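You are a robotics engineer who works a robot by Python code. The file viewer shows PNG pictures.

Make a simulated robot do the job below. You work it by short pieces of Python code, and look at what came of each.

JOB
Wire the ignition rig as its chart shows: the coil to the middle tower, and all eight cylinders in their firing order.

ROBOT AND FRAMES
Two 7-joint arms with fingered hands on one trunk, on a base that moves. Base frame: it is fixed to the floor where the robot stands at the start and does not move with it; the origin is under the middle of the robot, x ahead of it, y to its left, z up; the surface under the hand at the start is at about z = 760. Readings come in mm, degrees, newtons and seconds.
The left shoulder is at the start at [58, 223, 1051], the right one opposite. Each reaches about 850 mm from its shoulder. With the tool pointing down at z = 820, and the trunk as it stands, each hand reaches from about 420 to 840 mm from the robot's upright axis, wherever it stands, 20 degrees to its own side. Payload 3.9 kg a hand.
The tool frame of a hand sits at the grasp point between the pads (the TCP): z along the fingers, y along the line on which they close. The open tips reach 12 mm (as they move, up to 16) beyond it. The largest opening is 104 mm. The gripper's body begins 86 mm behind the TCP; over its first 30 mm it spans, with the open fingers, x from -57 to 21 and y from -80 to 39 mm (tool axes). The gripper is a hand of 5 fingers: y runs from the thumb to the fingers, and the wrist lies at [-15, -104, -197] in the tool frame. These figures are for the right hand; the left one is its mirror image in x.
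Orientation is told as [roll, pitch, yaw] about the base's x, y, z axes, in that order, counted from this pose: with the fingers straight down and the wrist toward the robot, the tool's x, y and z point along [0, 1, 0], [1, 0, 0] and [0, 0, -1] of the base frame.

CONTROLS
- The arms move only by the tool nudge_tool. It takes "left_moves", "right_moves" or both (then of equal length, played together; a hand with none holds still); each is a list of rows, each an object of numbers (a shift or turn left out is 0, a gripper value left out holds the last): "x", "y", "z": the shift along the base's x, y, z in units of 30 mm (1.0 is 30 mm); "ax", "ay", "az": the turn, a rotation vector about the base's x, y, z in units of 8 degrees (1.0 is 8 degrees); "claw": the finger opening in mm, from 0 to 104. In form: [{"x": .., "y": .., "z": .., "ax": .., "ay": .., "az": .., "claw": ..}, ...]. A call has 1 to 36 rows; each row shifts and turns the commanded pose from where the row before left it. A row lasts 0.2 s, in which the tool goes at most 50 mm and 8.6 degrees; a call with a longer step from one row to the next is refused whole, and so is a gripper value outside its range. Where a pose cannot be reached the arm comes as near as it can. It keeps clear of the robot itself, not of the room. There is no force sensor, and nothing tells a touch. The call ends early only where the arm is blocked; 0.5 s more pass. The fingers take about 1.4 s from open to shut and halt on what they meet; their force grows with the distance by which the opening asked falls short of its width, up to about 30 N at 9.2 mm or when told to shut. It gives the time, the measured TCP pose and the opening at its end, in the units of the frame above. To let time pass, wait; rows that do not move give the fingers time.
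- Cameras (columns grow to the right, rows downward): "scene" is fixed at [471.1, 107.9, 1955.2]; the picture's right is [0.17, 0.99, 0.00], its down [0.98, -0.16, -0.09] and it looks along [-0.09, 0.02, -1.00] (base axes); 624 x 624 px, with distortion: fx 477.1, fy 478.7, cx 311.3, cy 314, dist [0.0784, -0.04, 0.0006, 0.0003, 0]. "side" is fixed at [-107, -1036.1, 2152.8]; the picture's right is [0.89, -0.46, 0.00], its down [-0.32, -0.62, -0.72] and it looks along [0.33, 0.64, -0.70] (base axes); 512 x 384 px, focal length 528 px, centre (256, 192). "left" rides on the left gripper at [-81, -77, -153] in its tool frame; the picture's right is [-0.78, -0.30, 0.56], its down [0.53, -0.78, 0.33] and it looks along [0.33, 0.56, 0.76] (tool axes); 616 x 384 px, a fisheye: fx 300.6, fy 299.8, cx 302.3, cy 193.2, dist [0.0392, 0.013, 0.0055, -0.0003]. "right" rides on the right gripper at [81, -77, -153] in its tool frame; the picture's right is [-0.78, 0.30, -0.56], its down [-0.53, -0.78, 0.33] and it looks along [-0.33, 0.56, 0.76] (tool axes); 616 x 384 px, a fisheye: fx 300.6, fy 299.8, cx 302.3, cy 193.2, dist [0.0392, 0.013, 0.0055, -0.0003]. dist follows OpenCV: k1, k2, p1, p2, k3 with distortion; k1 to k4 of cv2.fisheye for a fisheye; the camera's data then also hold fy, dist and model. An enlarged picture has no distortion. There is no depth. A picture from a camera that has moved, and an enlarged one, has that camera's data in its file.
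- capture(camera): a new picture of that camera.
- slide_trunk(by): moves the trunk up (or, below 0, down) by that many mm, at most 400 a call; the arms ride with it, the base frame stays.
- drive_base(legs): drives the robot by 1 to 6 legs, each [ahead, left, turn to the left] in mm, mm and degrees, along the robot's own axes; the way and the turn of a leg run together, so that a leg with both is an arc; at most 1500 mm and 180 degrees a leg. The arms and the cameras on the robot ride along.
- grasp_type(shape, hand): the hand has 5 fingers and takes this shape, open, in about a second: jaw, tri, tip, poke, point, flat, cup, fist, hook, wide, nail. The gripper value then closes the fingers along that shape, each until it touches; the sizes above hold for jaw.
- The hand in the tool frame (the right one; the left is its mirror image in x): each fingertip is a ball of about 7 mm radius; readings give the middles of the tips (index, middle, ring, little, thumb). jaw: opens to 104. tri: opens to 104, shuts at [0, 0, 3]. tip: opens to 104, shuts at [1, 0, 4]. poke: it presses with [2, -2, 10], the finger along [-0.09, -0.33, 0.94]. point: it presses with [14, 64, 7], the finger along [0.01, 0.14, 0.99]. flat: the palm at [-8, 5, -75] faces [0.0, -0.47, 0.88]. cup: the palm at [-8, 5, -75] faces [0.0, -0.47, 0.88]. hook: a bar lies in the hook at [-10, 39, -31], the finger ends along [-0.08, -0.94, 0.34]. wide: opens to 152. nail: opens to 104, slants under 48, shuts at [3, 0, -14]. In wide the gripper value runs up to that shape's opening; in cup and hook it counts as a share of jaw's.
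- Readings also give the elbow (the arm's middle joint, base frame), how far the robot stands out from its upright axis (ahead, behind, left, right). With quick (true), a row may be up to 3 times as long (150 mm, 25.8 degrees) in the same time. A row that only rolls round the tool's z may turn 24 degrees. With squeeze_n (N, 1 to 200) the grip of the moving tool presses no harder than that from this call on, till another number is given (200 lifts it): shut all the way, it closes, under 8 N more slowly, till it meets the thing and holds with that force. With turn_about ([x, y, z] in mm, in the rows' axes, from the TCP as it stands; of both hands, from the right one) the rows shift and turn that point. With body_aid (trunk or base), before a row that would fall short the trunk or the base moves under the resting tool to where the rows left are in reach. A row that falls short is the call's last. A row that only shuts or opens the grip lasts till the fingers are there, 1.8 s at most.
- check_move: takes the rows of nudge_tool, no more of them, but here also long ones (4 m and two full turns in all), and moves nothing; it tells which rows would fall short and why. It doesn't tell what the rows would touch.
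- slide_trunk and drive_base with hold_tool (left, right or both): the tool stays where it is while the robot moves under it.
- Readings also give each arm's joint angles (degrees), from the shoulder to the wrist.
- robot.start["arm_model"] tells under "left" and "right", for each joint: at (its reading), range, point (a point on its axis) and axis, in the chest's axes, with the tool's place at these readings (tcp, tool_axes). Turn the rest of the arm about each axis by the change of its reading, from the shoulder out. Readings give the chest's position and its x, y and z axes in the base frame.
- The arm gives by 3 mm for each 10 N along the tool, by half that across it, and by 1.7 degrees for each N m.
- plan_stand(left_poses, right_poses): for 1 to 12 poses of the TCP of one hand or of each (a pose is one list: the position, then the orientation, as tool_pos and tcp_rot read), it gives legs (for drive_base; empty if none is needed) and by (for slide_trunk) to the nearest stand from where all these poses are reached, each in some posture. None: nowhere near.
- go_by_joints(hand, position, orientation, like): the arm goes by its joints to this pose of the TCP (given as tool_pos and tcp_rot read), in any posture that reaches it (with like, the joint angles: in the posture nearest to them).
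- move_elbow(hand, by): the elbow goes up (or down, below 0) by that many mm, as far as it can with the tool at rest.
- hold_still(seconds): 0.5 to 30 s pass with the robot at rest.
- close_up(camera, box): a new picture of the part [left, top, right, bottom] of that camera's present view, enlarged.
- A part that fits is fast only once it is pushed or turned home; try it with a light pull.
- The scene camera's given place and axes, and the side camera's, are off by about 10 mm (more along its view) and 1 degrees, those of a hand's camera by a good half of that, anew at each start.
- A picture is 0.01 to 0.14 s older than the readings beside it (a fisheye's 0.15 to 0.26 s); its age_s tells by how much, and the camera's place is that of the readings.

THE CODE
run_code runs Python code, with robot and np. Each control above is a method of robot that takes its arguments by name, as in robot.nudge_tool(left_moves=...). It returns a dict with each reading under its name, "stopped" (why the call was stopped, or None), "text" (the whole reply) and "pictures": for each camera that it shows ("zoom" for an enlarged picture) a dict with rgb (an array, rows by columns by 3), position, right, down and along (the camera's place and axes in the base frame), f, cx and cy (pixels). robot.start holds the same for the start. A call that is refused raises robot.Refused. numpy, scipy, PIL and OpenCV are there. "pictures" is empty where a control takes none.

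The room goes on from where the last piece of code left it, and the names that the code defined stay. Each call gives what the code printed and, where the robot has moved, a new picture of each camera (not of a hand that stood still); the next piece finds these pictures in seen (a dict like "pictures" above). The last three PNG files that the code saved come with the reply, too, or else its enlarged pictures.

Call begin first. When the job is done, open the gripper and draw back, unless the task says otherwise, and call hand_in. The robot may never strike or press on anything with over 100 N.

Request:
begin()

```text
The code runs in /workdir/runs/start0.
time: 0.0
left_tool_pos: [486.6, 176.3, 1062.9]
left_tcp_rot: [0.0, 0.1, 0.0]
left_opening: 103.7
left_shape: jaw
left_fingertips: [[-6.5, 58.1, 3.0], [11.1, 59.5, 4.1], [27.6, 61.0, 0.7], [43.5, 57.0, -19.1], [0.1, -59.7, 1.9]]
left_joint angles: [99.9, 38.6, -47.2, 112.1, 68.5, -115.3, 57.9]
left_elbow: [323.6, 413.6, 1069.4]
right_tool_pos: [449.9, -226.7, 1049.2]
right_tcp_rot: [0.0, 0.1, 0.0]
right_opening: 103.9
right_shape: jaw
right_fingertips: [[6.3, 58.1, 2.6], [-10.8, 59.1, 4.1], [-27.8, 58.8, 0.8], [-43.1, 57.3, -18.7], [-0.5, -59.0, 2.5]]
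right_joint angles: [97.5, 50.6, -44.3, 120.5, -104.8, 112.9, -122.8]
right_elbow: [277.1, -468.7, 1055.7]
trunk travel left (down, up): [-175.0, 216.0]
robot x, y, heading: [-1.9, -2.5, 0.2]
stands out: [562.0, 424.0, 493.0, 546.0]
chest position: [20.0, -0.7, 1057.3]
chest axes: [[0.9857, 0.0001, -0.1684], [0.0, 1.0, 0.0003], [0.1684, -0.0003, 0.9857]]
at 0 s; pictures: scene, right, left, side
```

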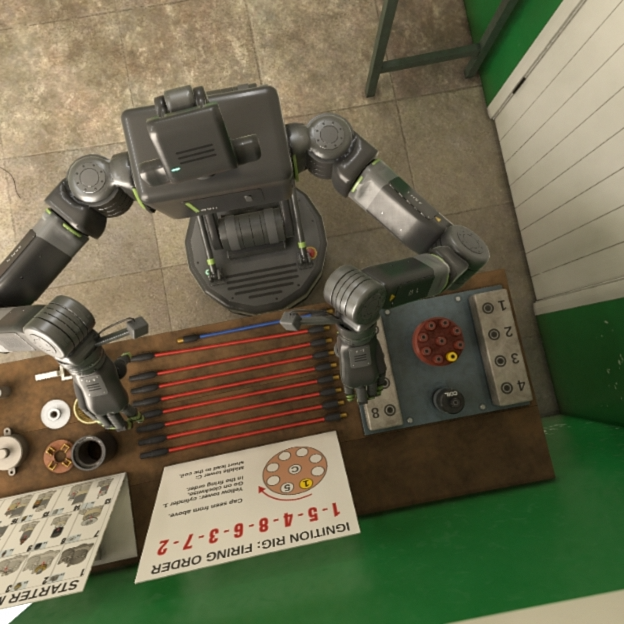

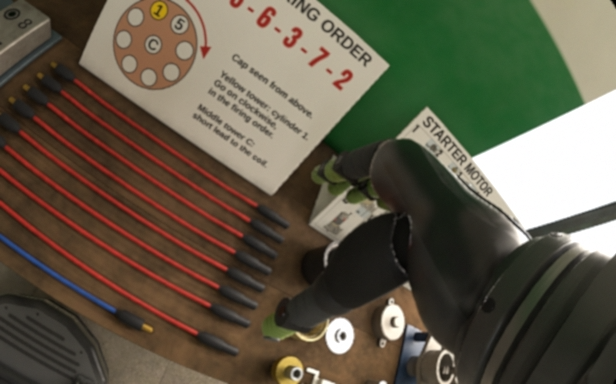

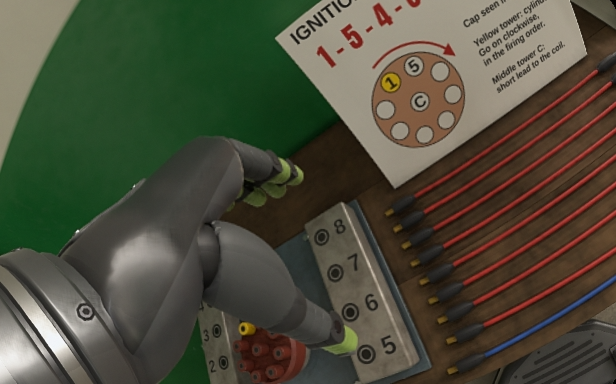

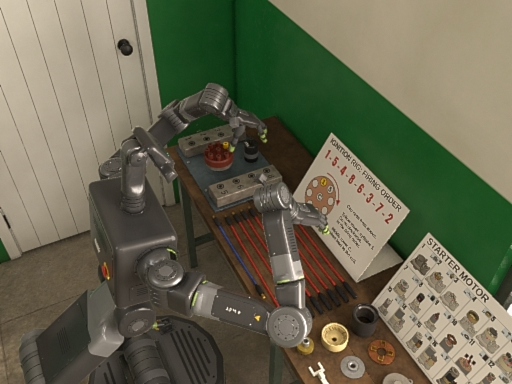

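```python
import numpy as np
from PIL import Image
def save(p,name):
    Image.fromarray(np.asarray(p['rgb']).astype(np.uint8)).save(name)
print(robot.start.keys())
print(robot.start['arm_model'])
for cam,box,n in [('scene',[350,270,550,450],'a.png'),('scene',[110,290,370,480],'b.png'),('scene',[130,420,370,600],'c.png')]:
    r=robot.close_up(camera=cam,box=box)
    p=r['pictures']['zoom']; print({k:v for k,v in p.items() if k!='rgb'},p['rgb'].shape)
    save(p,n)
```

```text
dict_keys(['stopped', 'text', 'time', 'left_tool_pos', 'left_tcp_rot', 'left_opening', 'left_shape', 'left_fingertips', 'left_joint angles', 'left_elbow', 'right_tool_pos', 'right_tcp_rot', 'right_opening', 'right_shape', 'right_fingertips', 'right_joint angles', 'right_elbow', 'trunk travel left (down, up)', 'robot x, y, heading', 'stands out', 'chest position', 'chest axes', 'pictures', 'arm_model'])
{'left': {'at': [99.9, 38.58, -47.18, 112.07, 68.49, -115.27, 57.86], 'range': [[-66.0, 170.0], [-23.0, 147.0], [-147.0, 147.0], [2.0, 144.0], [-164.0, 164.0], [-115.0, 115.0], [-172.0, 172.0]], 'point': [[37.9, 153.8, 0.3], [37.9, 223.4, 0.3], [113.6, 284.6, 13.6], [296.8, 416.2, 59.7], [315.3, 349.4, 130.1], [319.2, 192.0, 262.4], [359.3, 192.0, 224.7]], 'axis': [[0.0, -1.0, 0.0003], [-0.1738, 0.0003, 0.9848], [-0.7698, -0.6237, -0.1357], [0.5449, -0.5315, -0.6485], [-0.0188, 0.7655, -0.6432], [-0.5802, -0.5323, -0.6165], [-0.7283, 0.0002, 0.6852]], 'slides': [False, False, False, False, False, False, False], 'tcp': [455.5, 176.9, 85.7], 'tool_axes': [[0.0, 1.0, -0.0003], [0.9856, 0.0001, 0.1693], [0.1693, -0.0003, -0.9856]]}, 'right': {'at': [97.51, 50.58, -44.28, 120.54, -104.8, 112.88, -122.79], 'range': [[-66.0, 170.0], [-23.0, 147.0], [-147.0, 147.0], [2.0, 144.0], [-164.0, 164.0], [-115.0, 115.0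], [-172.0, 172.0]], 'point': [[37.9, -153.2, 0.4], [37.9, -222.7, 0.4], [99.7, -298.7, 8.7], [252.9, -467.0, 43.7], [273.9, -400.8, 114.0], [286.0, -241.5, 243.5], [326.0, -241.5, 205.8]], 'axis': [[0.0, -1.0, 0.0003], [0.1325, -0.0003, -0.9912], [0.6293, -0.7725, 0.0844], [-0.6407, -0.4544, 0.6189], [0.059, 0.7746, 0.6297], [-0.5765, 0.5415, -0.612], [0.7279, 0.0, -0.6857]], 'slides': [False, False, False, False, False, False, False], 'tcp': [422.2, -226.5, 66.7], 'tool_axes': [[-0.0002, 1.0, -0.0001], [0.9857, 0.0002, 0.1687], [0.1687, -0.0001, -0.9857]]}}
{'position': array([ 471.1,  107.9, 1955.2]), 'right': array([0.1653, 0.9862, 0.    ]), 'down': array([ 0.9821, -0.1646, -0.0912]), 'along': array([-0.0899,  0.0151, -0.9958]), 'f': 1517.4, 'cx': -122.4, 'cy': 167.5, 'age_s': 0.043} (624, 624, 3)
{'position': array([ 471.1,  107.9, 1955.2]), 'right': array([0.1653, 0.9862, 0.    ]), 'down': array([ 0.9821, -0.1646, -0.0912]), 'along': array([-0.0899,  0.0151, -0.9958]), 'f': 1156.4, 'cx': 481.8, 'cy': 142.4, 'age_s': 0.043} (624, 624, 3)
{'position': array([ 471.1,  107.9, 1955.2]), 'right': array([0.1653, 0.9862, 0.    ]), 'down': array([ 0.9821, -0.1646, -0.0912]), 'along': array([-0.0899,  0.0151, -0.9958]), 'f': 1254.6, 'cx': 470.4, 'cy': -181.5, 'age_s': 0.043} (624, 624, 3)
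at 0 s; pictures: a.png, b.png, c.png
```

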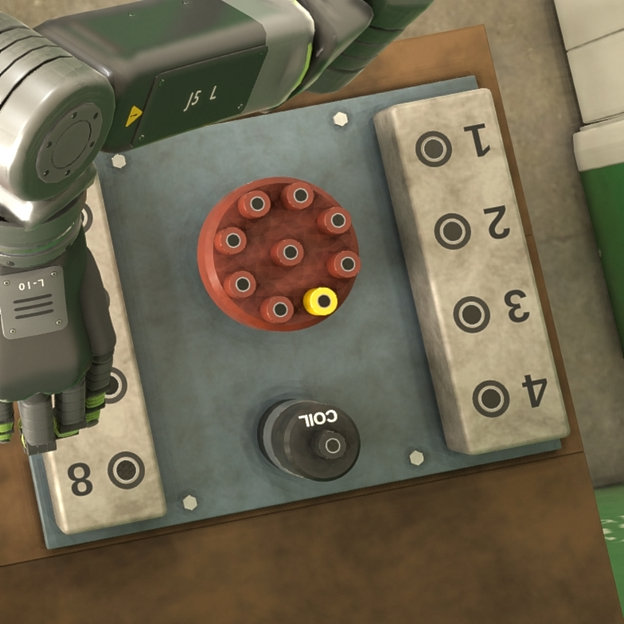

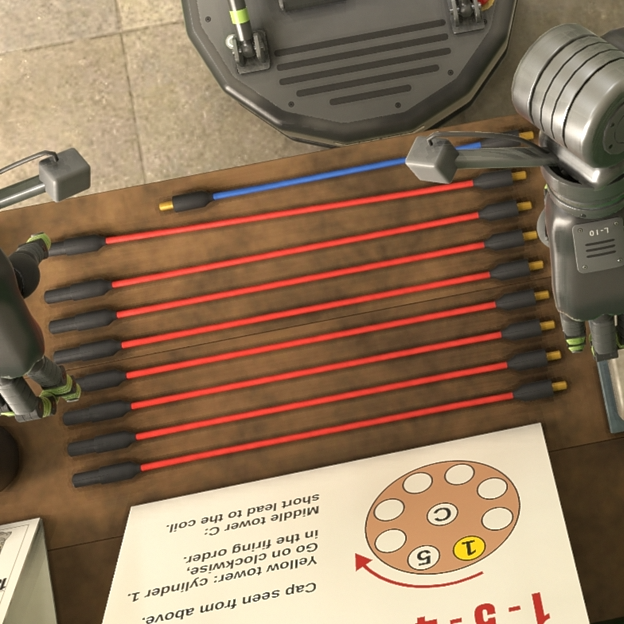

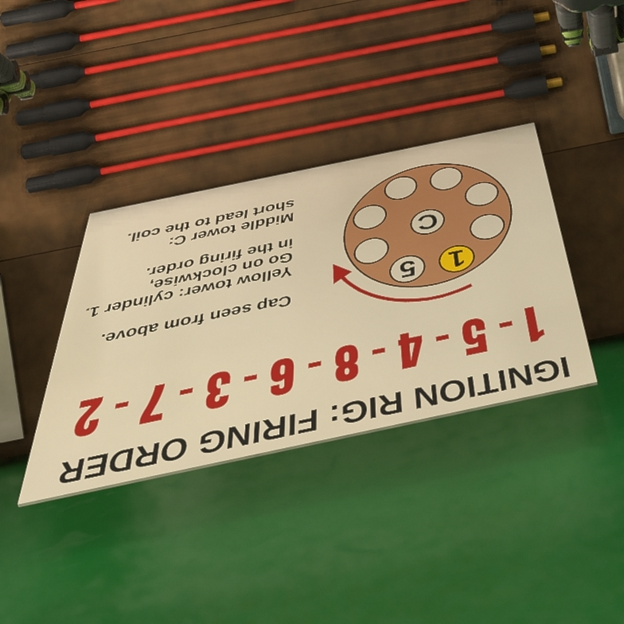

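```python
for cam,box,n in [('side',[170,110,300,210],'a.png'),('left',[280,180,520,384],'b.png'),('right',[90,180,310,380],'c.png')]:
    r=robot.close_up(camera=cam,box=box)
    p=r['pictures']['zoom']; print({k:v for k,v in p.items() if k!='rgb'},p['rgb'].shape)
    save(p,n)
for k,p in robot.start['pictures'].items(): print(k,{k:v for k,v in p.items() if k!='rgb'})
import time
```

```text
{'position': array([ -107. , -1036.1,  2152.8]), 'right': array([ 0.8895, -0.4569,  0.    ]), 'down': array([-0.3193, -0.6217, -0.7152]), 'along': array([ 0.3268,  0.6362, -0.6989]), 'f': 2025.7, 'cx': 336.6, 'cy': 314.9, 'age_s': 0.041} (384, 512, 3)
{'position': array([ 410.1,   94.6, 1214.7]), 'right': array([-0.2965, -0.7761, -0.5566]), 'down': array([-0.7775,  0.5345, -0.3311]), 'along': array([ 0.5545,  0.3346, -0.7619]), 'f': 573.3, 'cx': 48.2, 'cy': 73.4, 'age_s': 0.198} (616, 616, 3)
{'position': array([ 374. , -145.9, 1202.6]), 'right': array([ 0.2963, -0.7764,  0.5562]), 'down': array([-0.7781, -0.5339, -0.3308]), 'along': array([ 0.5539, -0.3347, -0.7624]), 'f': 629.3, 'cx': 597.5, 'cy': 60.3, 'age_s': 0.201} (616, 616, 3)
scene {'position': array([ 471.1,  107.9, 1955.2]), 'right': array([0.1653, 0.9862, 0.    ]), 'down': array([ 0.9821, -0.1646, -0.0912]), 'along': array([-0.0899,  0.0151, -0.9958]), 'f': 477.1, 'cx': 311.3, 'cy': 314.0, 'fy': 478.7, 'dist': array([ 0.0784, -0.04  ,  0.0006,  0.0003,  0.    ]), 'model': 'radial', 'age_s': 0.043}
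right {'position': array([ 374. , -145.9, 1202.6]), 'right': array([ 0.2963, -0.7764,  0.5562]), 'down': array([-0.7781, -0.5339, -0.3308]), 'along': array([ 0.5539, -0.3347, -0.7624]), 'f': 300.6, 'cx': 302.3, 'cy': 193.2, 'fy': 299.8, 'dist': array([ 0.0392,  0.013 ,  0.0055, -0.0003]), 'model': 'fisheye', 'age_s': 0.201}
left {'position': array([ 410.1,   94.6, 1214.7]), 'right': array([-0.2965, -0.7761, -0.5566]), 'down': array([-0.7775,  0.5345, -0.3311]), 'along': array([ 0.5545,  0.3346, -0.7619]), 'f': 300.6, 'cx': 302.3, 'cy': 193.2, 'fy': 299.8, 'dist': array([ 0.0392,  0.013 ,  0.0055, -0.0003]), 'model': 'fisheye', 'age_s': 0.198}
side {'position': array([ -107. , -1036.1,  2152.8]), 'right': array([ 0.8895, -0.4569,  0.    ]), 'down': array([-0.3193, -0.6217, -0.7152]), 'along': array([ 0.3268,  0.6362, -0.6989]), 'f': 527.5, 'cx': 256.0, 'cy': 192.0, 'age_s': 0.041}
at 0 s; pictures: a.png, b.png, c.png
```

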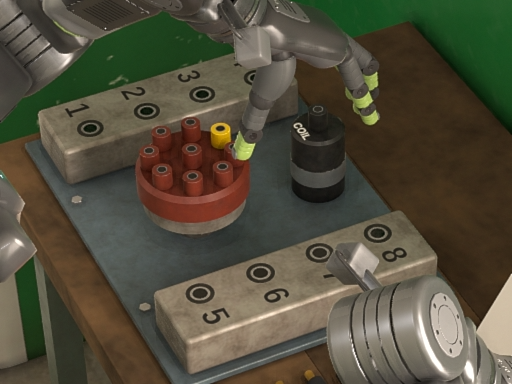

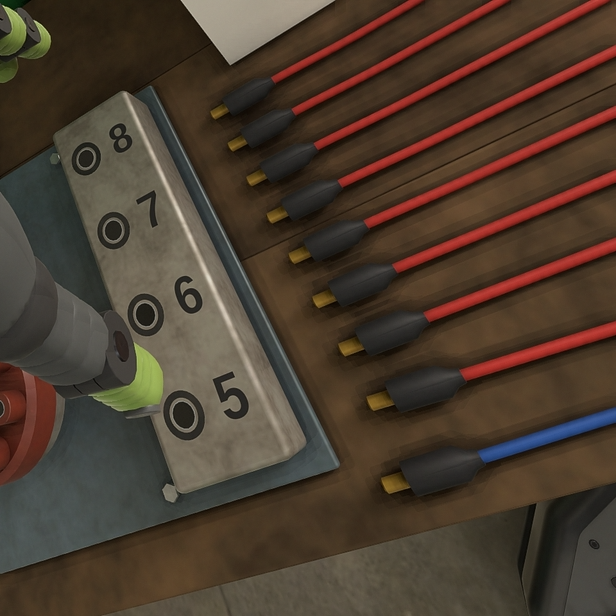

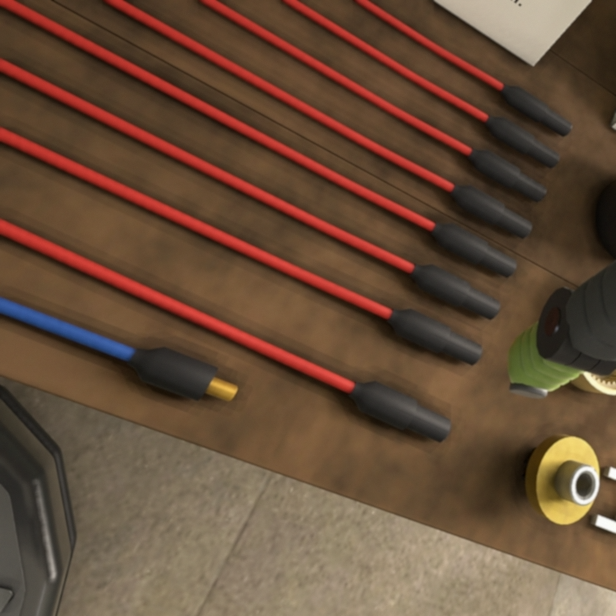

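```python
import cv2
from scipy.spatial.transform import Rotation as Rot
def ray(p,u,v):
    if p.get('model')=='fisheye':
        K=np.array([[p['f'],0,p['cx']],[0,p['fy'],p['cy']],[0,0,1.]])
        q=cv2.fisheye.undistortPoints(np.array([[[u,v]]],float),K,np.array(p['dist'],float))[0,0]
    elif p.get('model')=='radial':
        K=np.array([[p['f'],0,p['cx']],[0,p['fy'],p['cy']],[0,0,1.]])
        q=cv2.undistortPoints(np.array([[[u,v]]],float),K,np.array(p['dist'],float))[0,0]
    else:
        q=np.array([(u-p['cx'])/p['f'],(v-p['cy'])/p['f']])
    d=q[0]*np.array(p['right'])+q[1]*np.array(p['down'])+np.array(p['along'])
    return np.array(p['position'],float),d/np.linalg.norm(d)
def hit(p,u,v,z):
    o,d=ray(p,u,v); return o+d*(z-o[2])/d[2]
def proj(p,X):
    X=np.atleast_2d(np.array(X,float))-np.array(p['position'])
    c=np.stack([X@p['right'],X@p['down'],X@p['along']],1)
    if p.get('model')=='fisheye':
        r=np.hypot(c[:,0],c[:,1]); th=np.arctan2(r,c[:,2]); k=p['dist']
        td=th*(1+k[0]*th**2+k[1]*th**4+k[2]*th**6+k[3]*th**8)
        s=td/np.maximum(r,1e-9)
        return np.stack([p['f']*c[:,0]*s+p['cx'],p['fy']*c[:,1]*s+p['cy']],1)
    elif p.get('model')=='radial':
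        K=np.array([[p['f'],0,p['cx']],[0,p['fy'],p['cy']],[0,0,1.]])
        return cv2.projectPoints(c,np.zeros(3),np.zeros(3),K,np.array(p['dist'],float))[0][:,0]
    return np.stack([p['f']*c[:,0]/c[:,2]+p['cx'],p['f']*c[:,1]/c[:,2]+p['cy']],1)
def tri(rays):
    A=np.zeros((3,3));b=np.zeros(3)
    for o,d in rays:
        M=np.eye(3)-np.outer(d,d);A+=M;b+=M@o
    X=np.linalg.solve(A,b)
    return X,[round(float(np.linalg.norm(np.cross(X-o,d))),2) for o,d in rays]
np.set_printoptions(precision=1,suppress=True,linewidth=150)
def zoom(cam,box,name=None):
    p=robot.close_up(camera=cam,box=[int(b) for b in box])['pictures']['zoom']
    if name: save(p,name)
    return p
sa=zoom('scene',[350,270,550,450]); sb=zoom('scene',[110,290,370,480]); si=zoom('side',[170,110,300,210]); lf=zoom('left',[280,180,520,384])
for n,a,b in [('1',(433,149),(90,128)),('2',(452,231),(146,111)),('3',(471,314),(202,94)),('8',(126,470),(377,233)),('yel',(324,301),(220,129)),('C',(291,252),(192,149)),('coil',(333,445),(318,109))]:
    print(n,tri([ray(sa,*a),ray(si,*b)]))
print('8',tri([ray(sa,126,470),ray(lf,86,158)]))
print('pin8',tri([ray(sb,566,385),ray(lf,212,114)]))
for n,uv in [('blue-',(160,206)),('blue+',(533,135)),('r1-',(50,249)),('r1+',(525,175)),('r2-',(45,298)),('r2+',(531,205)),('r8-',(74,481)),('r8+',(566,385)),('chart',(131,506)),('chart',(541,424))]:
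    print(n,hit(sb,*uv,768))
```

```text
1 (array([420. , 543.2, 816. ]), [4.24, 4.24])
2 (array([483.6, 545.3, 814.2]), [3.67, 3.67])
3 (array([547.9, 546.8, 813.1]), [2.64, 2.64])
8 (array([616.8, 273.2, 805.7]), [5.51, 5.51])
yel (array([516.7, 425.8, 864.3]), [3.93, 3.93])
C (array([478.3, 408.9, 865.1]), [3.94, 3.94])
coil (array([618.9, 412.4, 862.5]), [2.81, 2.81])
8 (array([622.7, 275. , 788.6]), [2.2, 2.2])
pin8 (array([626.5, 172.3, 722.6]), [0.86, 0.86])
blue- [ 374.  -210.5  768. ]
blue+ [365.1 179.3 768. ]
r1- [ 398.9 -327.5  768. ]
r1+ [404.5 164.1 768. ]
r2- [ 447.3 -339.1  768. ]
r2+ [435.9 165.  768. ]
r8- [ 632.9 -334.3  768. ]
r8+ [621.  169.2 768. ]
chart [ 666.7 -281.3  768. ]
chart [655.  137.6 768. ]
at 0 s; pictures: 009_zoom.png, 010_zoom.png, 011_zoom.png
```

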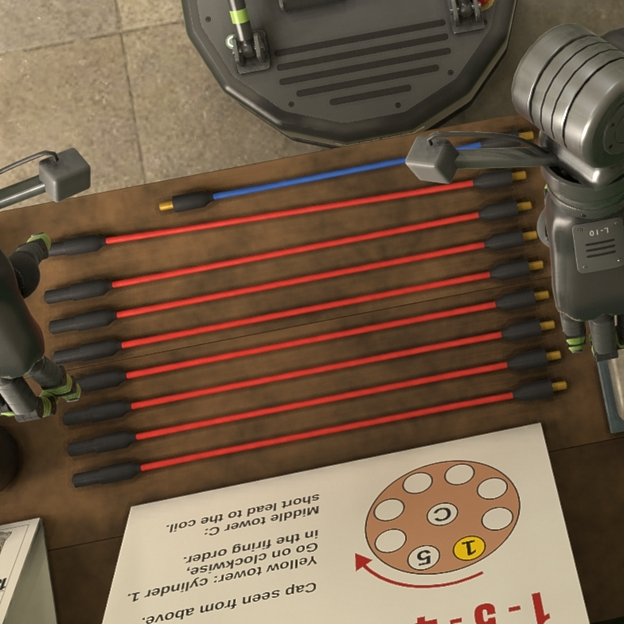

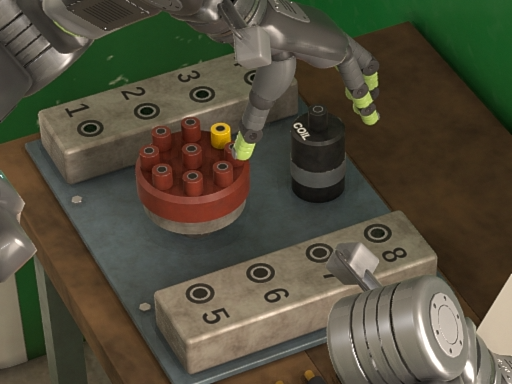

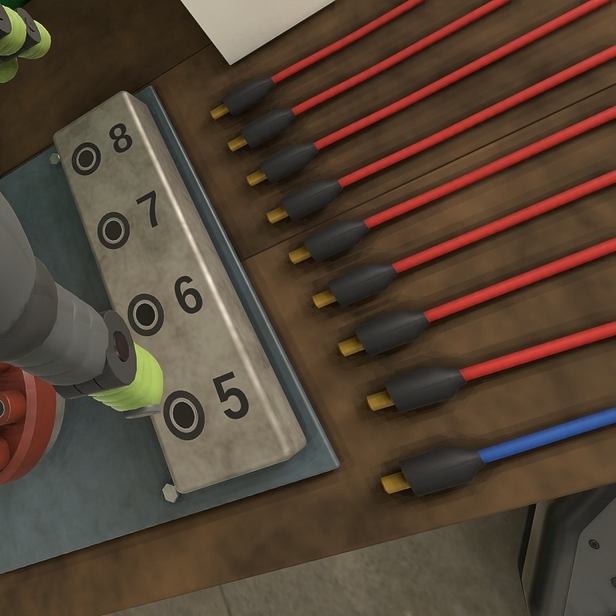

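```python
sc=robot.start['pictures']['scene']
for n,uv,z in [('door',(490,120),0),('door',(535,300),0),('leg',(370,93),0),('leg',(470,75),0),('tablecorner',(506,271),760),('tablecorner',(554,479),760),('tablefront',(100,345),760),('basefront',(265,313),200),('baseL',(326,240),200),('baseR',(186,250),200),('charttop',(360,533),1050),('charttop',(135,582),1050)]:
    print(n,hit(sc,*uv,z))
sd=robot.start['pictures']['side']
print(tri([ray(sc,360,533),ray(sd,331,133)]),tri([ray(sc,135,582),ray(sd,409,210)]))
S=robot.start
def upd(r):
    global S
    S={**S,**{k:v for k,v in r.items() if k!='pictures'}}
    if r.get('stopped'): print('STOPPED',r['stopped'])
    return r
r=upd(robot.grasp_type(shape='tip',hand='left')); print(r['text'])
r=upd(robot.grasp_type(shape='tri',hand='right'))
for o in [60,30,16]:
    r=upd(robot.nudge_tool(left_moves=[{'claw':o}],right_moves=[{'claw':o}]))
    print(o,r['left_opening'],r['left_fingertips'],r['right_opening'],r['right_fingertips'])
print(r['text'])
```

```text
door [-384.4 1010.4    0. ]
door [ 388.5 1043.6    0. ]
leg [-587.6  537.1    0. ]
leg [-589.8  963.9    0. ]
tablecorner [337.4 624.9 760. ]
tablecorner [846.8 631.5 760. ]
tablefront [ 352.4 -400.9  760. ]
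basefront [280.7 -33.5 200. ]
baseL [ 48.5 234.5 200. ]
baseR [   0.7 -285.5  200. ]
charttop [ 793.3  142.9 1050. ]
charttop [ 805.2 -264.2 1050. ]
(array([ 801.9,  146.5, 1010.2]), [5.59, 5.59]) (array([ 809.9, -275.1, 1011.5]), [9.55, 9.55])
time: 0.9
left_tool_pos: [486.7, 176.2, 1062.9]
left_tcp_rot: [0.0, 0.1, 0.0]
left_opening: 103.3
left_shape: tip
left_fingertips: [[-1.1, 57.7, 3.0], [9.6, -4.1, -41.3], [24.5, -8.1, -49.7], [35.9, -9.0, -55.1], [0.1, -59.7, 1.9]]
left_joint angles: [99.9, 38.5, -47.2, 112.0, 68.5, -115.3, 57.9]
left_elbow: [323.6, 413.6, 1069.4]
right_tool_pos: [449.9, -226.9, 1049.1]
right_tcp_rot: [0.0, 0.2, 0.0]
right_opening: 103.9
right_shape: jaw
right_fingertips: [[6.3, 58.1, 2.6], [-10.8, 59.1, 4.1], [-27.8, 58.8, 0.8], [-43.1, 57.3, -18.7], [-0.5, -59.0, 2.5]]
right_joint angles: [97.5, 50.6, -44.3, 120.5, -104.8, 112.9, -122.8]
right_elbow: [277.1, -468.7, 1055.7]
trunk travel left (down, up): [-175.0, 216.0]
robot x, y, heading: [-1.9, -2.5, 0.2]
stands out: [553.0, 424.0, 493.0, 546.0]
chest position: [20.0, -0.7, 1057.3]
chest axes: [[0.9857, 0.0001, -0.1684], [0.0, 1.0, 0.0003], [0.1684, -0.0003, 0.9857]]
60 59.7 [[-0.4, 37.2, 4.3], [9.2, -4.0, -47.3], [25.4, -7.3, -54.9], [36.2, -7.6, -60.9], [0.0, -37.7, 1.6]] 59.3 [[8.5, 36.4, 4.4], [-8.6, 37.1, 4.4], [-25.4, -7.3, -55.2], [-36.2, -8.8, -62.0], [0.0, -37.3, 3.3]]
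30 29.2 [[-0.7, 20.0, 4.2], [9.2, -4.0, -47.3], [25.4, -7.3, -54.9], [36.0, -7.9, -61.4], [-0.8, -20.7, 2.7]] 26.4 [[8.9, 19.5, 3.6], [-8.6, 21.2, 4.1], [-24.4, -6.0, -55.6], [-36.1, -7.9, -61.7], [0.7, -20.1, 2.7]]
16 12.8 [[-1.3, 12.1, 4.0], [9.2, -4.0, -47.3], [25.9, -6.7, -56.0], [36.0, -7.9, -61.4], [0.1, -13.4, 1.7]] 15.1 [[8.1, 15.5, 3.4], [-9.0, 14.8, 3.2], [-24.4, -6.0, -55.6], [-36.1, -7.9, -61.7], [0.0, -15.8, 2.7]]
time: 6.7
left_tool_pos: [483.8, 177.4, 1063.9]
left_tcp_rot: [0.0, 0.1, 0.0]
left_opening: 12.8
left_shape: tip
left_fingertips: [[-1.3, 12.1, 4.0], [9.2, -4.0, -47.3], [25.9, -6.7, -56.0], [36.0, -7.9, -61.4], [0.1, -13.4, 1.7]]
left_joint angles: [100.1, 38.5, -47.1, 112.1, 68.7, -115.5, 57.9]
left_elbow: [322.5, 414.1, 1066.8]
right_tool_pos: [448.8, -227.2, 1051.3]
right_tcp_rot: [0.0, 0.1, 0.0]
right_opening: 15.1
right_shape: tri
right_fingertips: [[8.1, 15.5, 3.4], [-9.0, 14.8, 3.2], [-24.4, -6.0, -55.6], [-36.1, -7.9, -61.7], [0.0, -15.8, 2.7]]
right_joint angles: [97.6, 50.6, -44.2, 120.5, -104.6, 113.0, -122.8]
right_elbow: [275.9, -465.1, 1055.2]
left joints allow a turn about the tool's z of: [150.0, -130.0]
right joints allow a turn about the tool's z of: [150.0, -40.0]
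trunk travel left (down, up): [-175.0, 216.0]
robot x, y, heading: [-1.9, -2.5, 0.2]
stands out: [527.0, 424.0, 493.0, 546.0]
chest position: [20.0, -0.7, 1057.3]
chest axes: [[0.9857, 0.0001, -0.1684], [0.0, 1.0, 0.0003], [0.1684, -0.0003, 0.9857]]
at 7 s; pictures: scene, right, left, side
```

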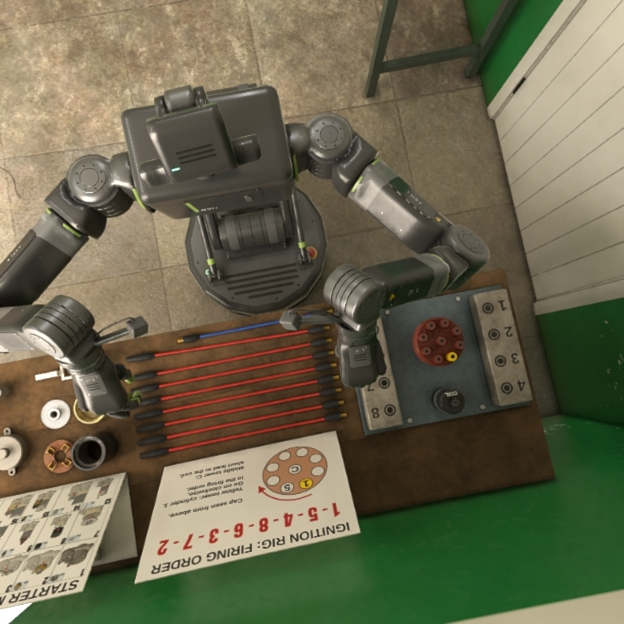

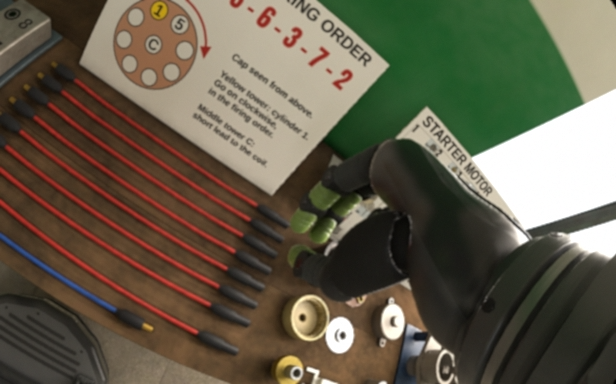

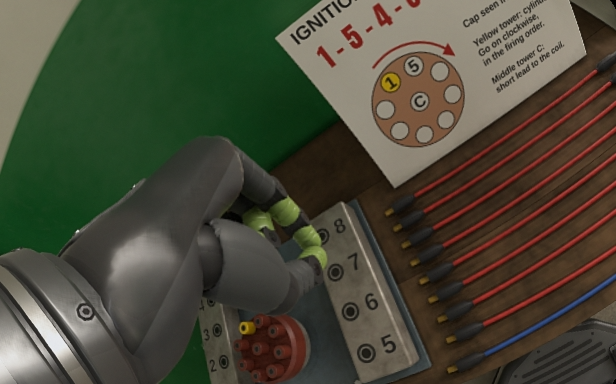

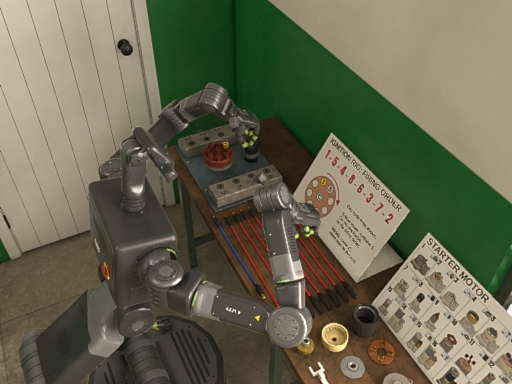

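```python
AM=robot.start['arm_model']
R0=np.array([[0,1,0],[1,0,0],[0,0,-1.]]).T
def rpy2R(rpy): return Rot.from_euler('xyz',rpy,degrees=True).as_matrix()@R0
def R2rpy(R): return Rot.from_matrix(R@R0.T).as_euler('xyz',degrees=True)
def pose(h,s=None):
    s=s or S
    return np.array(s[h+'_tool_pos'],float),rpy2R(s[h+'_tcp_rot'])
def rod(a,t):
    a=a/np.linalg.norm(a);K=np.array([[0,-a[2],a[1]],[a[2],0,-a[0]],[-a[1],a[0],0]])
    return np.eye(3)+np.sin(t)*K+(1-np.cos(t))*K@K
def chest(s=None):
    s=s or S
    return np.array(s['chest position'],float),np.array(s['chest axes'],float).T
def fk(h,q,ch=None):
    m=AM[h];cp,cR=ch or chest()
    R=cR.copy();t=cp.copy();pts=[];axs=[]
    for i in range(7):
        a=np.array(m['axis'][i]);p=np.array(m['point'][i])
        pts.append(R@p+t);axs.append(R@a)
        Ri=rod(a,np.radians(q[i]-m['at'][i]))
        t=t+R@(p-Ri@p);R=R@Ri
    return R@np.array(m['tcp'])+t,R@np.array(m['tool_axes']).T,np.array(pts),np.array(axs)
for h in ['left','right']:
    p,R,pts,axs=fk(h,S[h+'_joint angles']); print(p,R2rpy(R),pose(h)[0]); print(pts); print((pts-p)@R); print(np.round(axs@R,2).tolist())
zoom('left',[190,140,370,320],'a.png');zoom('right',[250,130,430,310],'b.png');zoom('side',[200,80,290,170],'c.png')
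```

```text
[ 482.2  176.  1066.5] [ 0.1 -0.  -0.1] [ 483.8  177.4 1063.9]
[[  57.4  153.1 1051.3]
 [  57.4  222.7 1051.3]
 [ 134.3  283.8 1051.9]
 [ 322.8  415.2 1067.2]
 [ 352.5  348.3 1133.7]
 [ 377.7  191.  1263.7]
 [ 410.9  191.  1219.7]]
[[ -23.5 -424.8   14.9]
 [  46.1 -424.9   15. ]
 [ 107.3 -348.    14.4]
 [ 239.  -159.7   -0.6]
 [ 172.2 -129.9  -67.1]
 [  15.  -104.4 -197.2]
 [  15.1  -71.3 -153.3]]
[[-1.0, 0.0, -0.0], [0.0, -0.01, -1.0], [-0.62, -0.78, 0.01], [-0.53, 0.43, 0.73], [0.76, -0.12, 0.63], [-0.53, -0.68, 0.51], [-0.0, -0.6, -0.8]]
[ 446.7 -227.5 1052.5] [0.  0.1 0. ] [ 448.8 -227.2 1051.3]
[[  57.4 -153.9 1051.3]
 [  57.4 -223.4 1051.2]
 [ 119.7 -299.4 1049.1]
 [ 276.5 -467.8 1058. ]
 [ 309.  -401.7 1124. ]
 [ 342.6 -242.6 1249.9]
 [ 375.6 -242.6 1205.9]]
[[  73.8 -389.3    1.8]
 [   4.3 -389.3    1.8]
 [ -71.8 -327.1    3.8]
 [-240.2 -170.4   -5.4]
 [-174.1 -137.9  -71.3]
 [ -15.  -104.4 -197.2]
 [ -15.   -71.4 -153.3]]
[[-1.0, -0.0, -0.0], [-0.0, -0.03, 1.0], [-0.77, 0.63, 0.02], [-0.45, -0.53, -0.72], [0.77, 0.16, -0.61], [0.54, -0.67, 0.51], [-0.0, 0.6, 0.8]]
at 7 s; pictures: a.png, b.png, c.png
```

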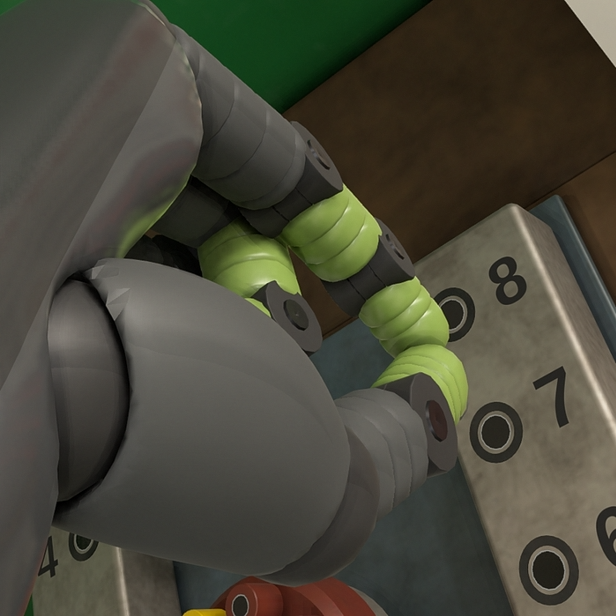

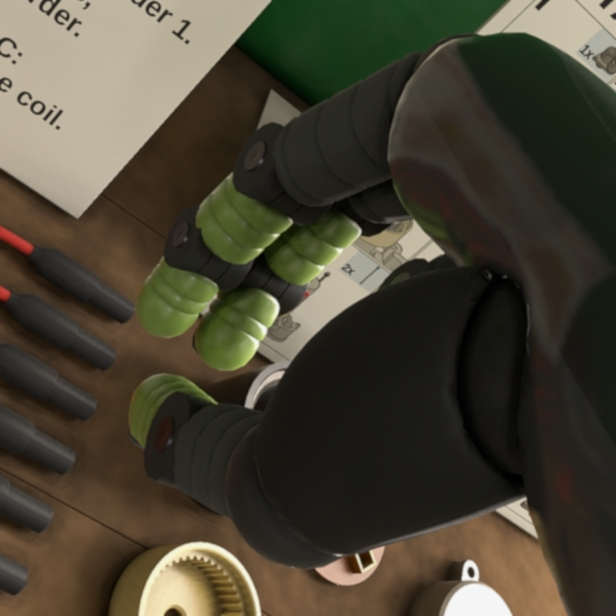

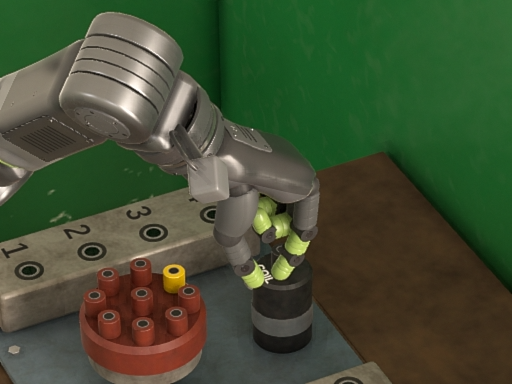

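```python
from scipy.optimize import least_squares
def unit(v): v=np.array(v,float); return v/np.linalg.norm(v)
def mkR(h,a,z,mode='B'):
    a=unit(a);z=unit(z);x=unit(a-(a@z)*z)
    if (h=='left')!=(mode=='B'): x=-x
    return np.stack([x,np.cross(z,x),z],1)
def insR(h,az,th,mode='B'):
    az,th=np.radians([az,th]); return mkR(h,[0,0,-1],[np.sin(th)*np.cos(az),np.sin(th)*np.sin(az),-np.cos(th)],mode)
def pickR(h,az,th,mode='B'):
    az,th=np.radians([az,th]); a=np.array([np.cos(az),np.sin(az),0]); return mkR(h,a,np.cos(th)*a+np.sin(th)*np.array([0,0,-1.]),mode)
def ik(h,p,R,q0=None,ch=None,w=0.02):
    q0=np.array(S[h+'_joint angles'] if q0 is None else q0,float); rg=np.array(AM[h]['range'])
    def f(q):
        pp,RR,_,_=fk(h,q,ch); return np.r_[pp-p,200*Rot.from_matrix(RR@R.T).as_rotvec(),w*(q-q0)]
    s=least_squares(f,np.clip(q0,rg[:,0]+1,rg[:,1]-1),bounds=(rg[:,0],rg[:,1]))
    return s.x,np.linalg.norm(s.fun[:6])
def rows_between(p0,R0_,p1,R1,step=25,dstep=6,n=None):
    dp=np.array(p1,float)-p0; rv=np.degrees(Rot.from_matrix(R1@R0_.T).as_rotvec())
    if n is None: n=max(1,int(np.ceil(max(np.linalg.norm(dp)/step,np.linalg.norm(rv)/dstep)-1e-9)))
    return [dict(x=dp[0]/n/30,y=dp[1]/n/30,z=dp[2]/n/30,ax=rv[0]/n/8,ay=rv[1]/n/8,az=rv[2]/n/8) for i in range(n)]
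def fl(rows): return [{k:float(v) for k,v in r.items()} for r in rows]
def st(h):
    p,R=pose(h); print(h,p,np.array(S[h+'_tcp_rot']),'open',S[h+'_opening'],'q',S[h+'_joint angles'],'elb',S[h+'_elbow'])
for h,name,p,R in [('left','pickblue',[366,150,770],pickR('left',90,55)),('left','pick8',[621,140,770],pickR('left',90,55)),('right','pickblue',[373,-180,770],pickR('right',-90,55)),('right','pick8',[633,-300,770],pickR('right',-90,55))]+[('left','cap%d'%az,[478,409,880],insR('left',az,55)) for az in (0,-30,-60,-90,-120,-150)]+[('left','w4 %d'%az,[612,547,830],insR('left',az,55)) for az in (0,-30,-60,-90)]+[('right','w8 %d'%az,[617,273,830],insR('right',az,55)) for az in (30,60,90,120)]+[('right','cap %d'%az,[478,409,880],insR('right',az,55)) for az in (30,60,90,120)]:
    q,e=ik(h,np.array(p,float),R); pts=fk(h,q)[2]; print(h,name,R2rpy(R),q,round(e,1),'elb',pts[3],'wr',pts[5])
```

```text
left pickblue [35.  0. -0.] [ 100.6   18.5 -116.6  132.8   51.  -115.   104.1] 0.0 elb [ 374.   309.4 1047.6] wr [261.6  49.2 940.2]
left pick8 [35.  0. -0.] [ 84.7  17.2 -88.1  80.6  28.2 -95.1  51.5] 0.0 elb [365.8 300.4 970. ] wr [516.6  39.2 940.2]
right pickblue [-35.   0.   0.] [  98.8   26.  -115.9  135.  -134.7  115.   -81.5] 0.0 elb [ 359.6 -351.1 1038.3] wr [268.6 -79.2 940.2]
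right pick8 [-35.   0.   0.] [  80.8   38.3  -81.7   87.  -153.8   83.8 -139.1] 0.0 elb [ 313.5 -411.   967.4] wr [ 528.6 -199.2  940.2]
left cap0 [-55.  -0.  90.] [ 14.7  36.    2.8 136.3  -9.  -97.4 113.9] 0.0 elb [100.8 416.1 789.6] wr [307.8 304.6 980.8]
left cap-30 [-55.   0.  60.] [ 17.4  14.   35.9 131.9  25.4 -84.2  58.6] 0.0 elb [116.2 313.3 741.3] wr [278.4 403.7 980.8]
left cap-60 [-55.   0.  30.] [ 24.6  21.6  44.3 113.4  57.4 -93.4  32.2] 0.0 elb [148.6 356.2 765.7] wr [302.5 504.2 980.8]
left cap-90 [-55.   0.   0.] [  33.1   34.5   35.4   87.9   79.2 -102.7   12. ] 0.0 elb [177.3 417.6 815.9] wr [373.6 579.2 980.8]
left cap-120 [-55.   0. -30.] [  51.    48.5    2.3   57.7  101.1 -110.1  -12.2] 0.0 elb [215.8 468.5 902.1] wr [472.7 608.6 980.8]
left cap-150 [-55.   0. -60.] [  99.5   47.2 -116.6   27.6  164.  -115.   -55.2] 10.4 elb [ 293.   451.1 1041.8] wr [561.5 580.1 986.3]
left w4 0 [-55.  -0.  90.] [ 30.1  51.6 -10.2  94.1   3.7 -66.  124.3] 0.0 elb [148.  477.3 864.9] wr [441.8 442.6 930.8]
left w4 -30 [-55.   0.  60.] [ 27.6  38.6  19.9  84.9  39.1 -53.   57.9] 0.0 elb [153.2 432.5 817.8] wr [412.4 541.7 930.8]
left w4 -60 [-55.   0.  30.] [ 42.7  49.2   9.2  54.7  83.5 -62.1   9.6] 0.0 elb [189.4 472.9 884.7] wr [436.5 642.2 930.8]
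left w4 -90 [-55.   0.   0.] [ 79.8  48.2 -18.6   7.3  95.  -82.8 -30.6] 32.2 elb [274.  462.5 993.6] wr [474.1 683.9 940.7]
right w8 30 [ 55.   0. -60.] [  85.   -23.   -95.    55.7 -164.    80.2  -15.7] 43.2 elb [341.3 -77.  975.3] wr [412.7 214.8 935. ]
right w8 60 [ 55.   0. -30.] [  85.5  -16.8  -94.9   59.  -164.    59.7  -30.3] 0.0 elb [ 355.6 -109.6  974.5] wr [441.5 177.8 930.9]
right w8 90 [55.  0.  0.] [  66.8  -12.7  -56.6   57.1 -150.2   38.6 -101.1] 0.0 elb [ 329.1 -134.9  889.6] wr [512.6 102.8 930.9]
right w8 120 [55.  0. 30.] [  78.7  -19.   -51.1   25.6  -90.2   44.4 -172. ] 13.1 elb [ 346.8 -102.2  954.5] wr [594.   72.2 935.9]
right cap 30 [ 55.   0. -60.] [  85.7  -23.   -91.7   76.5 -164.    83.2  -13.5] 129.4 elb [342.5 -77.  979.9] wr [310.9 224.5 978.8]
right cap 60 [ 55.   0. -30.] [  86.5  -23.   -92.3   73.  -164.    67.4  -27.2] 64.2 elb [343.5 -77.  984. ] wr [329.6 225.7 975.3]
right cap 90 [55.  0.  0.] [  86.4  -23.   -89.9   64.5 -155.3   45.1  -50.4] 11.9 elb [343.5 -77.  984.2] wr [375.9 224.3 976.9]
right cap 120 [55.  0. 30.] [  89.4  -23.   -89.8   47.2  -86.3   23.7 -128.1] 9.0 elb [346.6 -77.  999.2] wr [466.  200.8 978.4]
at 7 s; pictures: none, as the robot has not moved
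```

```python
CMD={h:pose(h) for h in ['left','right']}
def run_rows(L=None,Rr=None,**kw):
    n=max(len(L or []),len(Rr or []))
    if L is not None: L=L+[{'x':0}]*(n-len(L))
    if Rr is not None: Rr=Rr+[{'x':0}]*(n-len(Rr))
    for i in range(0,n,36):
        a={}
        if L is not None: a['left_moves']=fl(L[i:i+36])
        if Rr is not None: a['right_moves']=fl(Rr[i:i+36])
        r=upd(robot.nudge_tool(**a,**kw))
        if r.get('stopped'): break
    return r
def err(h,p,R):
    pm,Rm=pose(h); return np.array(p)-pm,np.degrees(Rot.from_matrix(R@Rm.T).as_rotvec())
def chk(h,p,R):
    p0,R0_=pose(h); r=robot.check_move(**{h+'_moves':fl(rows_between(p0,R0_,p,R,40,8))}); return r['text']
p,R=np.array([500,430,1000.]),rpy2R([-10,0,0])
print(chk('left',p,R))
r=run_rows(L=rows_between(*pose('left'),p,R)); st('left'); print(err('left',p,R)); print(r['text'])
```

```text
every row is in reach
left fingertips at the last pose, as now bent (base frame): [[513.0, 428.0, 997.0], [497.0, 446.0, 1045.0], [494.0, 464.0, 1051.0], [493.0, 476.0, 1055.0], [488.0, 429.0, 998.0]]
left [504.2 430.  997.3] [-10.1  -0.1   0. ] open 15.0 q [84.6, 78.4, -47.1, 97.4, 87.5, -80.3, 20.8] elb [138.7, 540.5, 1045.4]
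(array([-4.2,  0. ,  2.7]), array([0.1, 0.1, 0. ]))
time: 9.9
left_tool_pos: [504.2, 430.0, 997.3]
left_tcp_rot: [-10.1, -0.1, 0.0]
left_opening: 15.0
left_shape: tip
left_fingertips: [[-0.1, 14.9, 3.9], [9.2, -4.0, -47.3], [25.9, -6.7, -56.0], [37.2, -8.7, -62.0], [-0.2, -16.4, 3.4]]
left_joint angles: [84.6, 78.4, -47.1, 97.4, 87.5, -80.3, 20.8]
left_elbow: [138.7, 540.5, 1045.4]
right_tool_pos: [448.5, -226.5, 1050.8]
right_tcp_rot: [0.0, 0.2, 0.0]
right_opening: 14.7
right_shape: tri
right_fingertips: [[8.1, 15.5, 3.4], [-9.0, 15.2, 3.9], [-25.4, -7.0, -55.0], [-36.1, -7.9, -61.7], [0.0, -15.8, 2.7]]
right_joint angles: [97.2, 50.7, -44.4, 120.6, -104.9, 112.7, -122.8]
right_elbow: [275.1, -468.6, 1059.4]
left joints allow a turn about the tool's z of: [90.0, -140.0]
trunk travel left (down, up): [-175.0, 216.0]
robot x, y, heading: [-1.9, -2.5, 0.2]
stands out: [545.0, 423.0, 606.0, 545.0]
chest position: [19.4, 1.6, 1057.3]
chest axes: [[0.9864, -0.0001, -0.1645], [0.0, 1.0, -0.0009], [0.1645, 0.0009, 0.9864]]
at 10 s; pictures: scene, left, side
```

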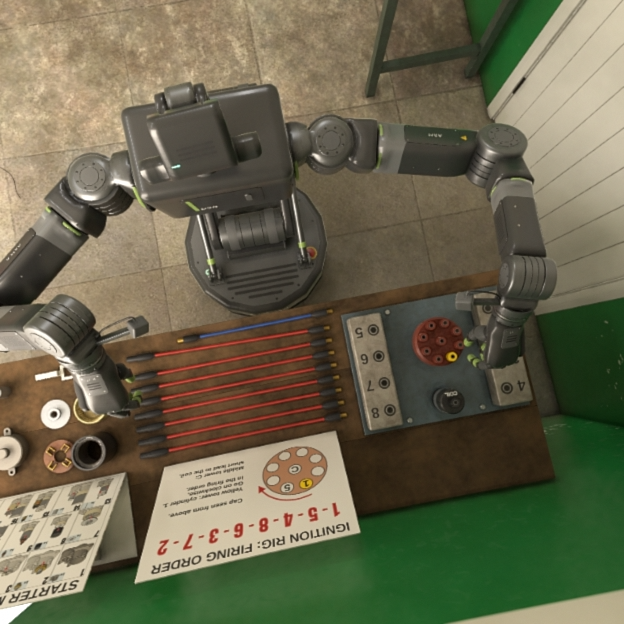

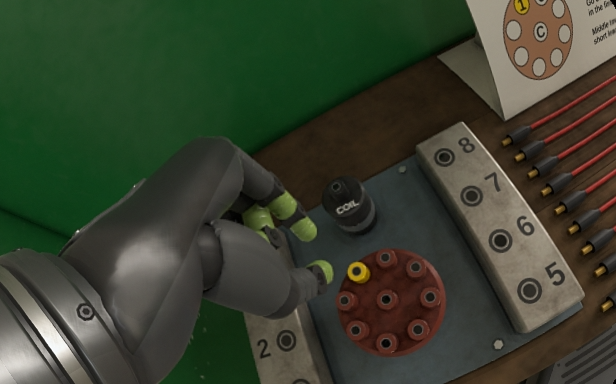

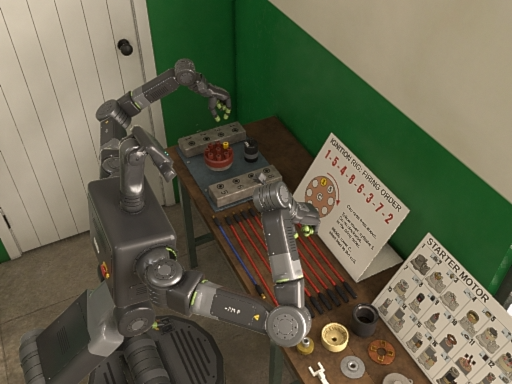

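```python
def goto(h,p,R=None,step=30,dstep=7,fix=0,claw=None,**kw):
    p0,R0_=pose(h); R=R0_ if R is None else R; p=np.array(p,float)
    rows=rows_between(p0,R0_,p,R,step,dstep)
    if claw is not None: rows[0]['claw']=claw
    r=run_rows(**{'L' if h=='left' else 'Rr':rows},**kw)
    for i in range(fix):
        if r.get('stopped'): break
        e,er=err(h,p,R)
        if np.linalg.norm(e)<0.35 and np.linalg.norm(er)<0.3: break
        if np.linalg.norm(e)>12: print('BIG ERR',e);break
        r=run_rows(**{'L' if h=='left' else 'Rr':rows_between(*pose(h),p,R,n=1)},**kw)
    return r
def cap(cam): return robot.capture(camera=cam)['pictures'][cam]
def zoom_at(cam,X,half=55,name=None,base=None):
    b=base or cap(cam); u,v=proj(b,X)[0]; H,W=b['rgb'].shape[:2]
    hh=half if cam!='side' else half*0.75
    u=np.clip(u,half,W-half); v=np.clip(v,hh,H-hh)
    return zoom(cam,[u-half,v-hh,u+half,v+hh],name)
F={'C':[478,409,860],'coil':[619,412,860]}
order=[1,5,4,8,6,3,7,2]
for i,c in enumerate(order):
    a=np.radians(23-45*i); F['t%d'%c]=[478+42*np.cos(a),409+42*np.sin(a),860]
for i in range(4):
    F['w%d'%(i+1)]=[420+64*i,544+i,810]; F['w%d'%(i+5)]=[425+64*i,272+i*.5,810]
F={k:np.array(v,float) for k,v in F.items()}
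VIEWS=[]
def survey(h):
    upd(robot.hold_still(seconds=0.6))
    b=cap(h); zs=[]; H,W=b['rgb'].shape[:2]
    for X in [F['C'],F['coil'],(F['w1']+F['w2'])/2,(F['w3']+F['w4'])/2,(F['w5']+F['w6'])/2,(F['w7']+F['w8'])/2]:
        u,v=proj(b,X)[0]
        if 0<u<W and 0<v<H: zs.append(zoom_at(h,X,70,base=b))
    VIEWS.append(dict(h=h,pose=pose(h),q=S[h+'_joint angles'],chest=chest(),base=b,zs=zs))
    return b
survey('left')
save(VIEWS[0]['zs'][0],'a.png');save(VIEWS[0]['zs'][-2],'b.png')
ims=[]
for p,rpy in [([520,530,960],[0,0,0]),([560,600,960],[-10,0,15]),([520,600,960],[-20,20,30]),([480,480,960],[-45,0,20])]:
    print(chk('left',p,rpy2R(rpy))[:100].split('\n')[0]); goto('left',p,rpy2R(rpy)); st('left'); ims.append(survey('left')['rgb'])
Image.fromarray(np.vstack([np.hstack(ims[:2]),np.hstack(ims[2:])])).save('c.png')
```

```text
every row is in reach
left [519.4 528.7 965. ] [ 0.  -0.1 -0.2] open 15.0 q [81.3, 79.0, -47.9, 85.3, 81.9, -76.7, 3.4] elb [133.9, 541.8, 1043.3]
every row is in reach
left [557.7 600.4 958. ] [-10.5   0.4  14.9] open 15.3 q [85.1, 70.5, -45.9, 61.0, 78.7, -76.8, 3.6] elb [180.6, 527.4, 1034.1]
every row is in reach
left [520.3 599.8 959.6] [-19.8  19.8  30.4] open 15.3 q [91.9, 67.0, -46.8, 50.2, 76.2, -94.3, 19.3] elb [195.8, 519.9, 1051.3]
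every row is in reach
left [479.5 478.9 961.8] [-45.    0.3  19.8] open 15.3 q [68.3, 100.0, -56.6, 95.4, 127.1, -44.0, 19.5] elb [26.5, 546.9, 1080.6]
at 18 s; pictures: scene, left, side, a.png, b.png, c.png
```

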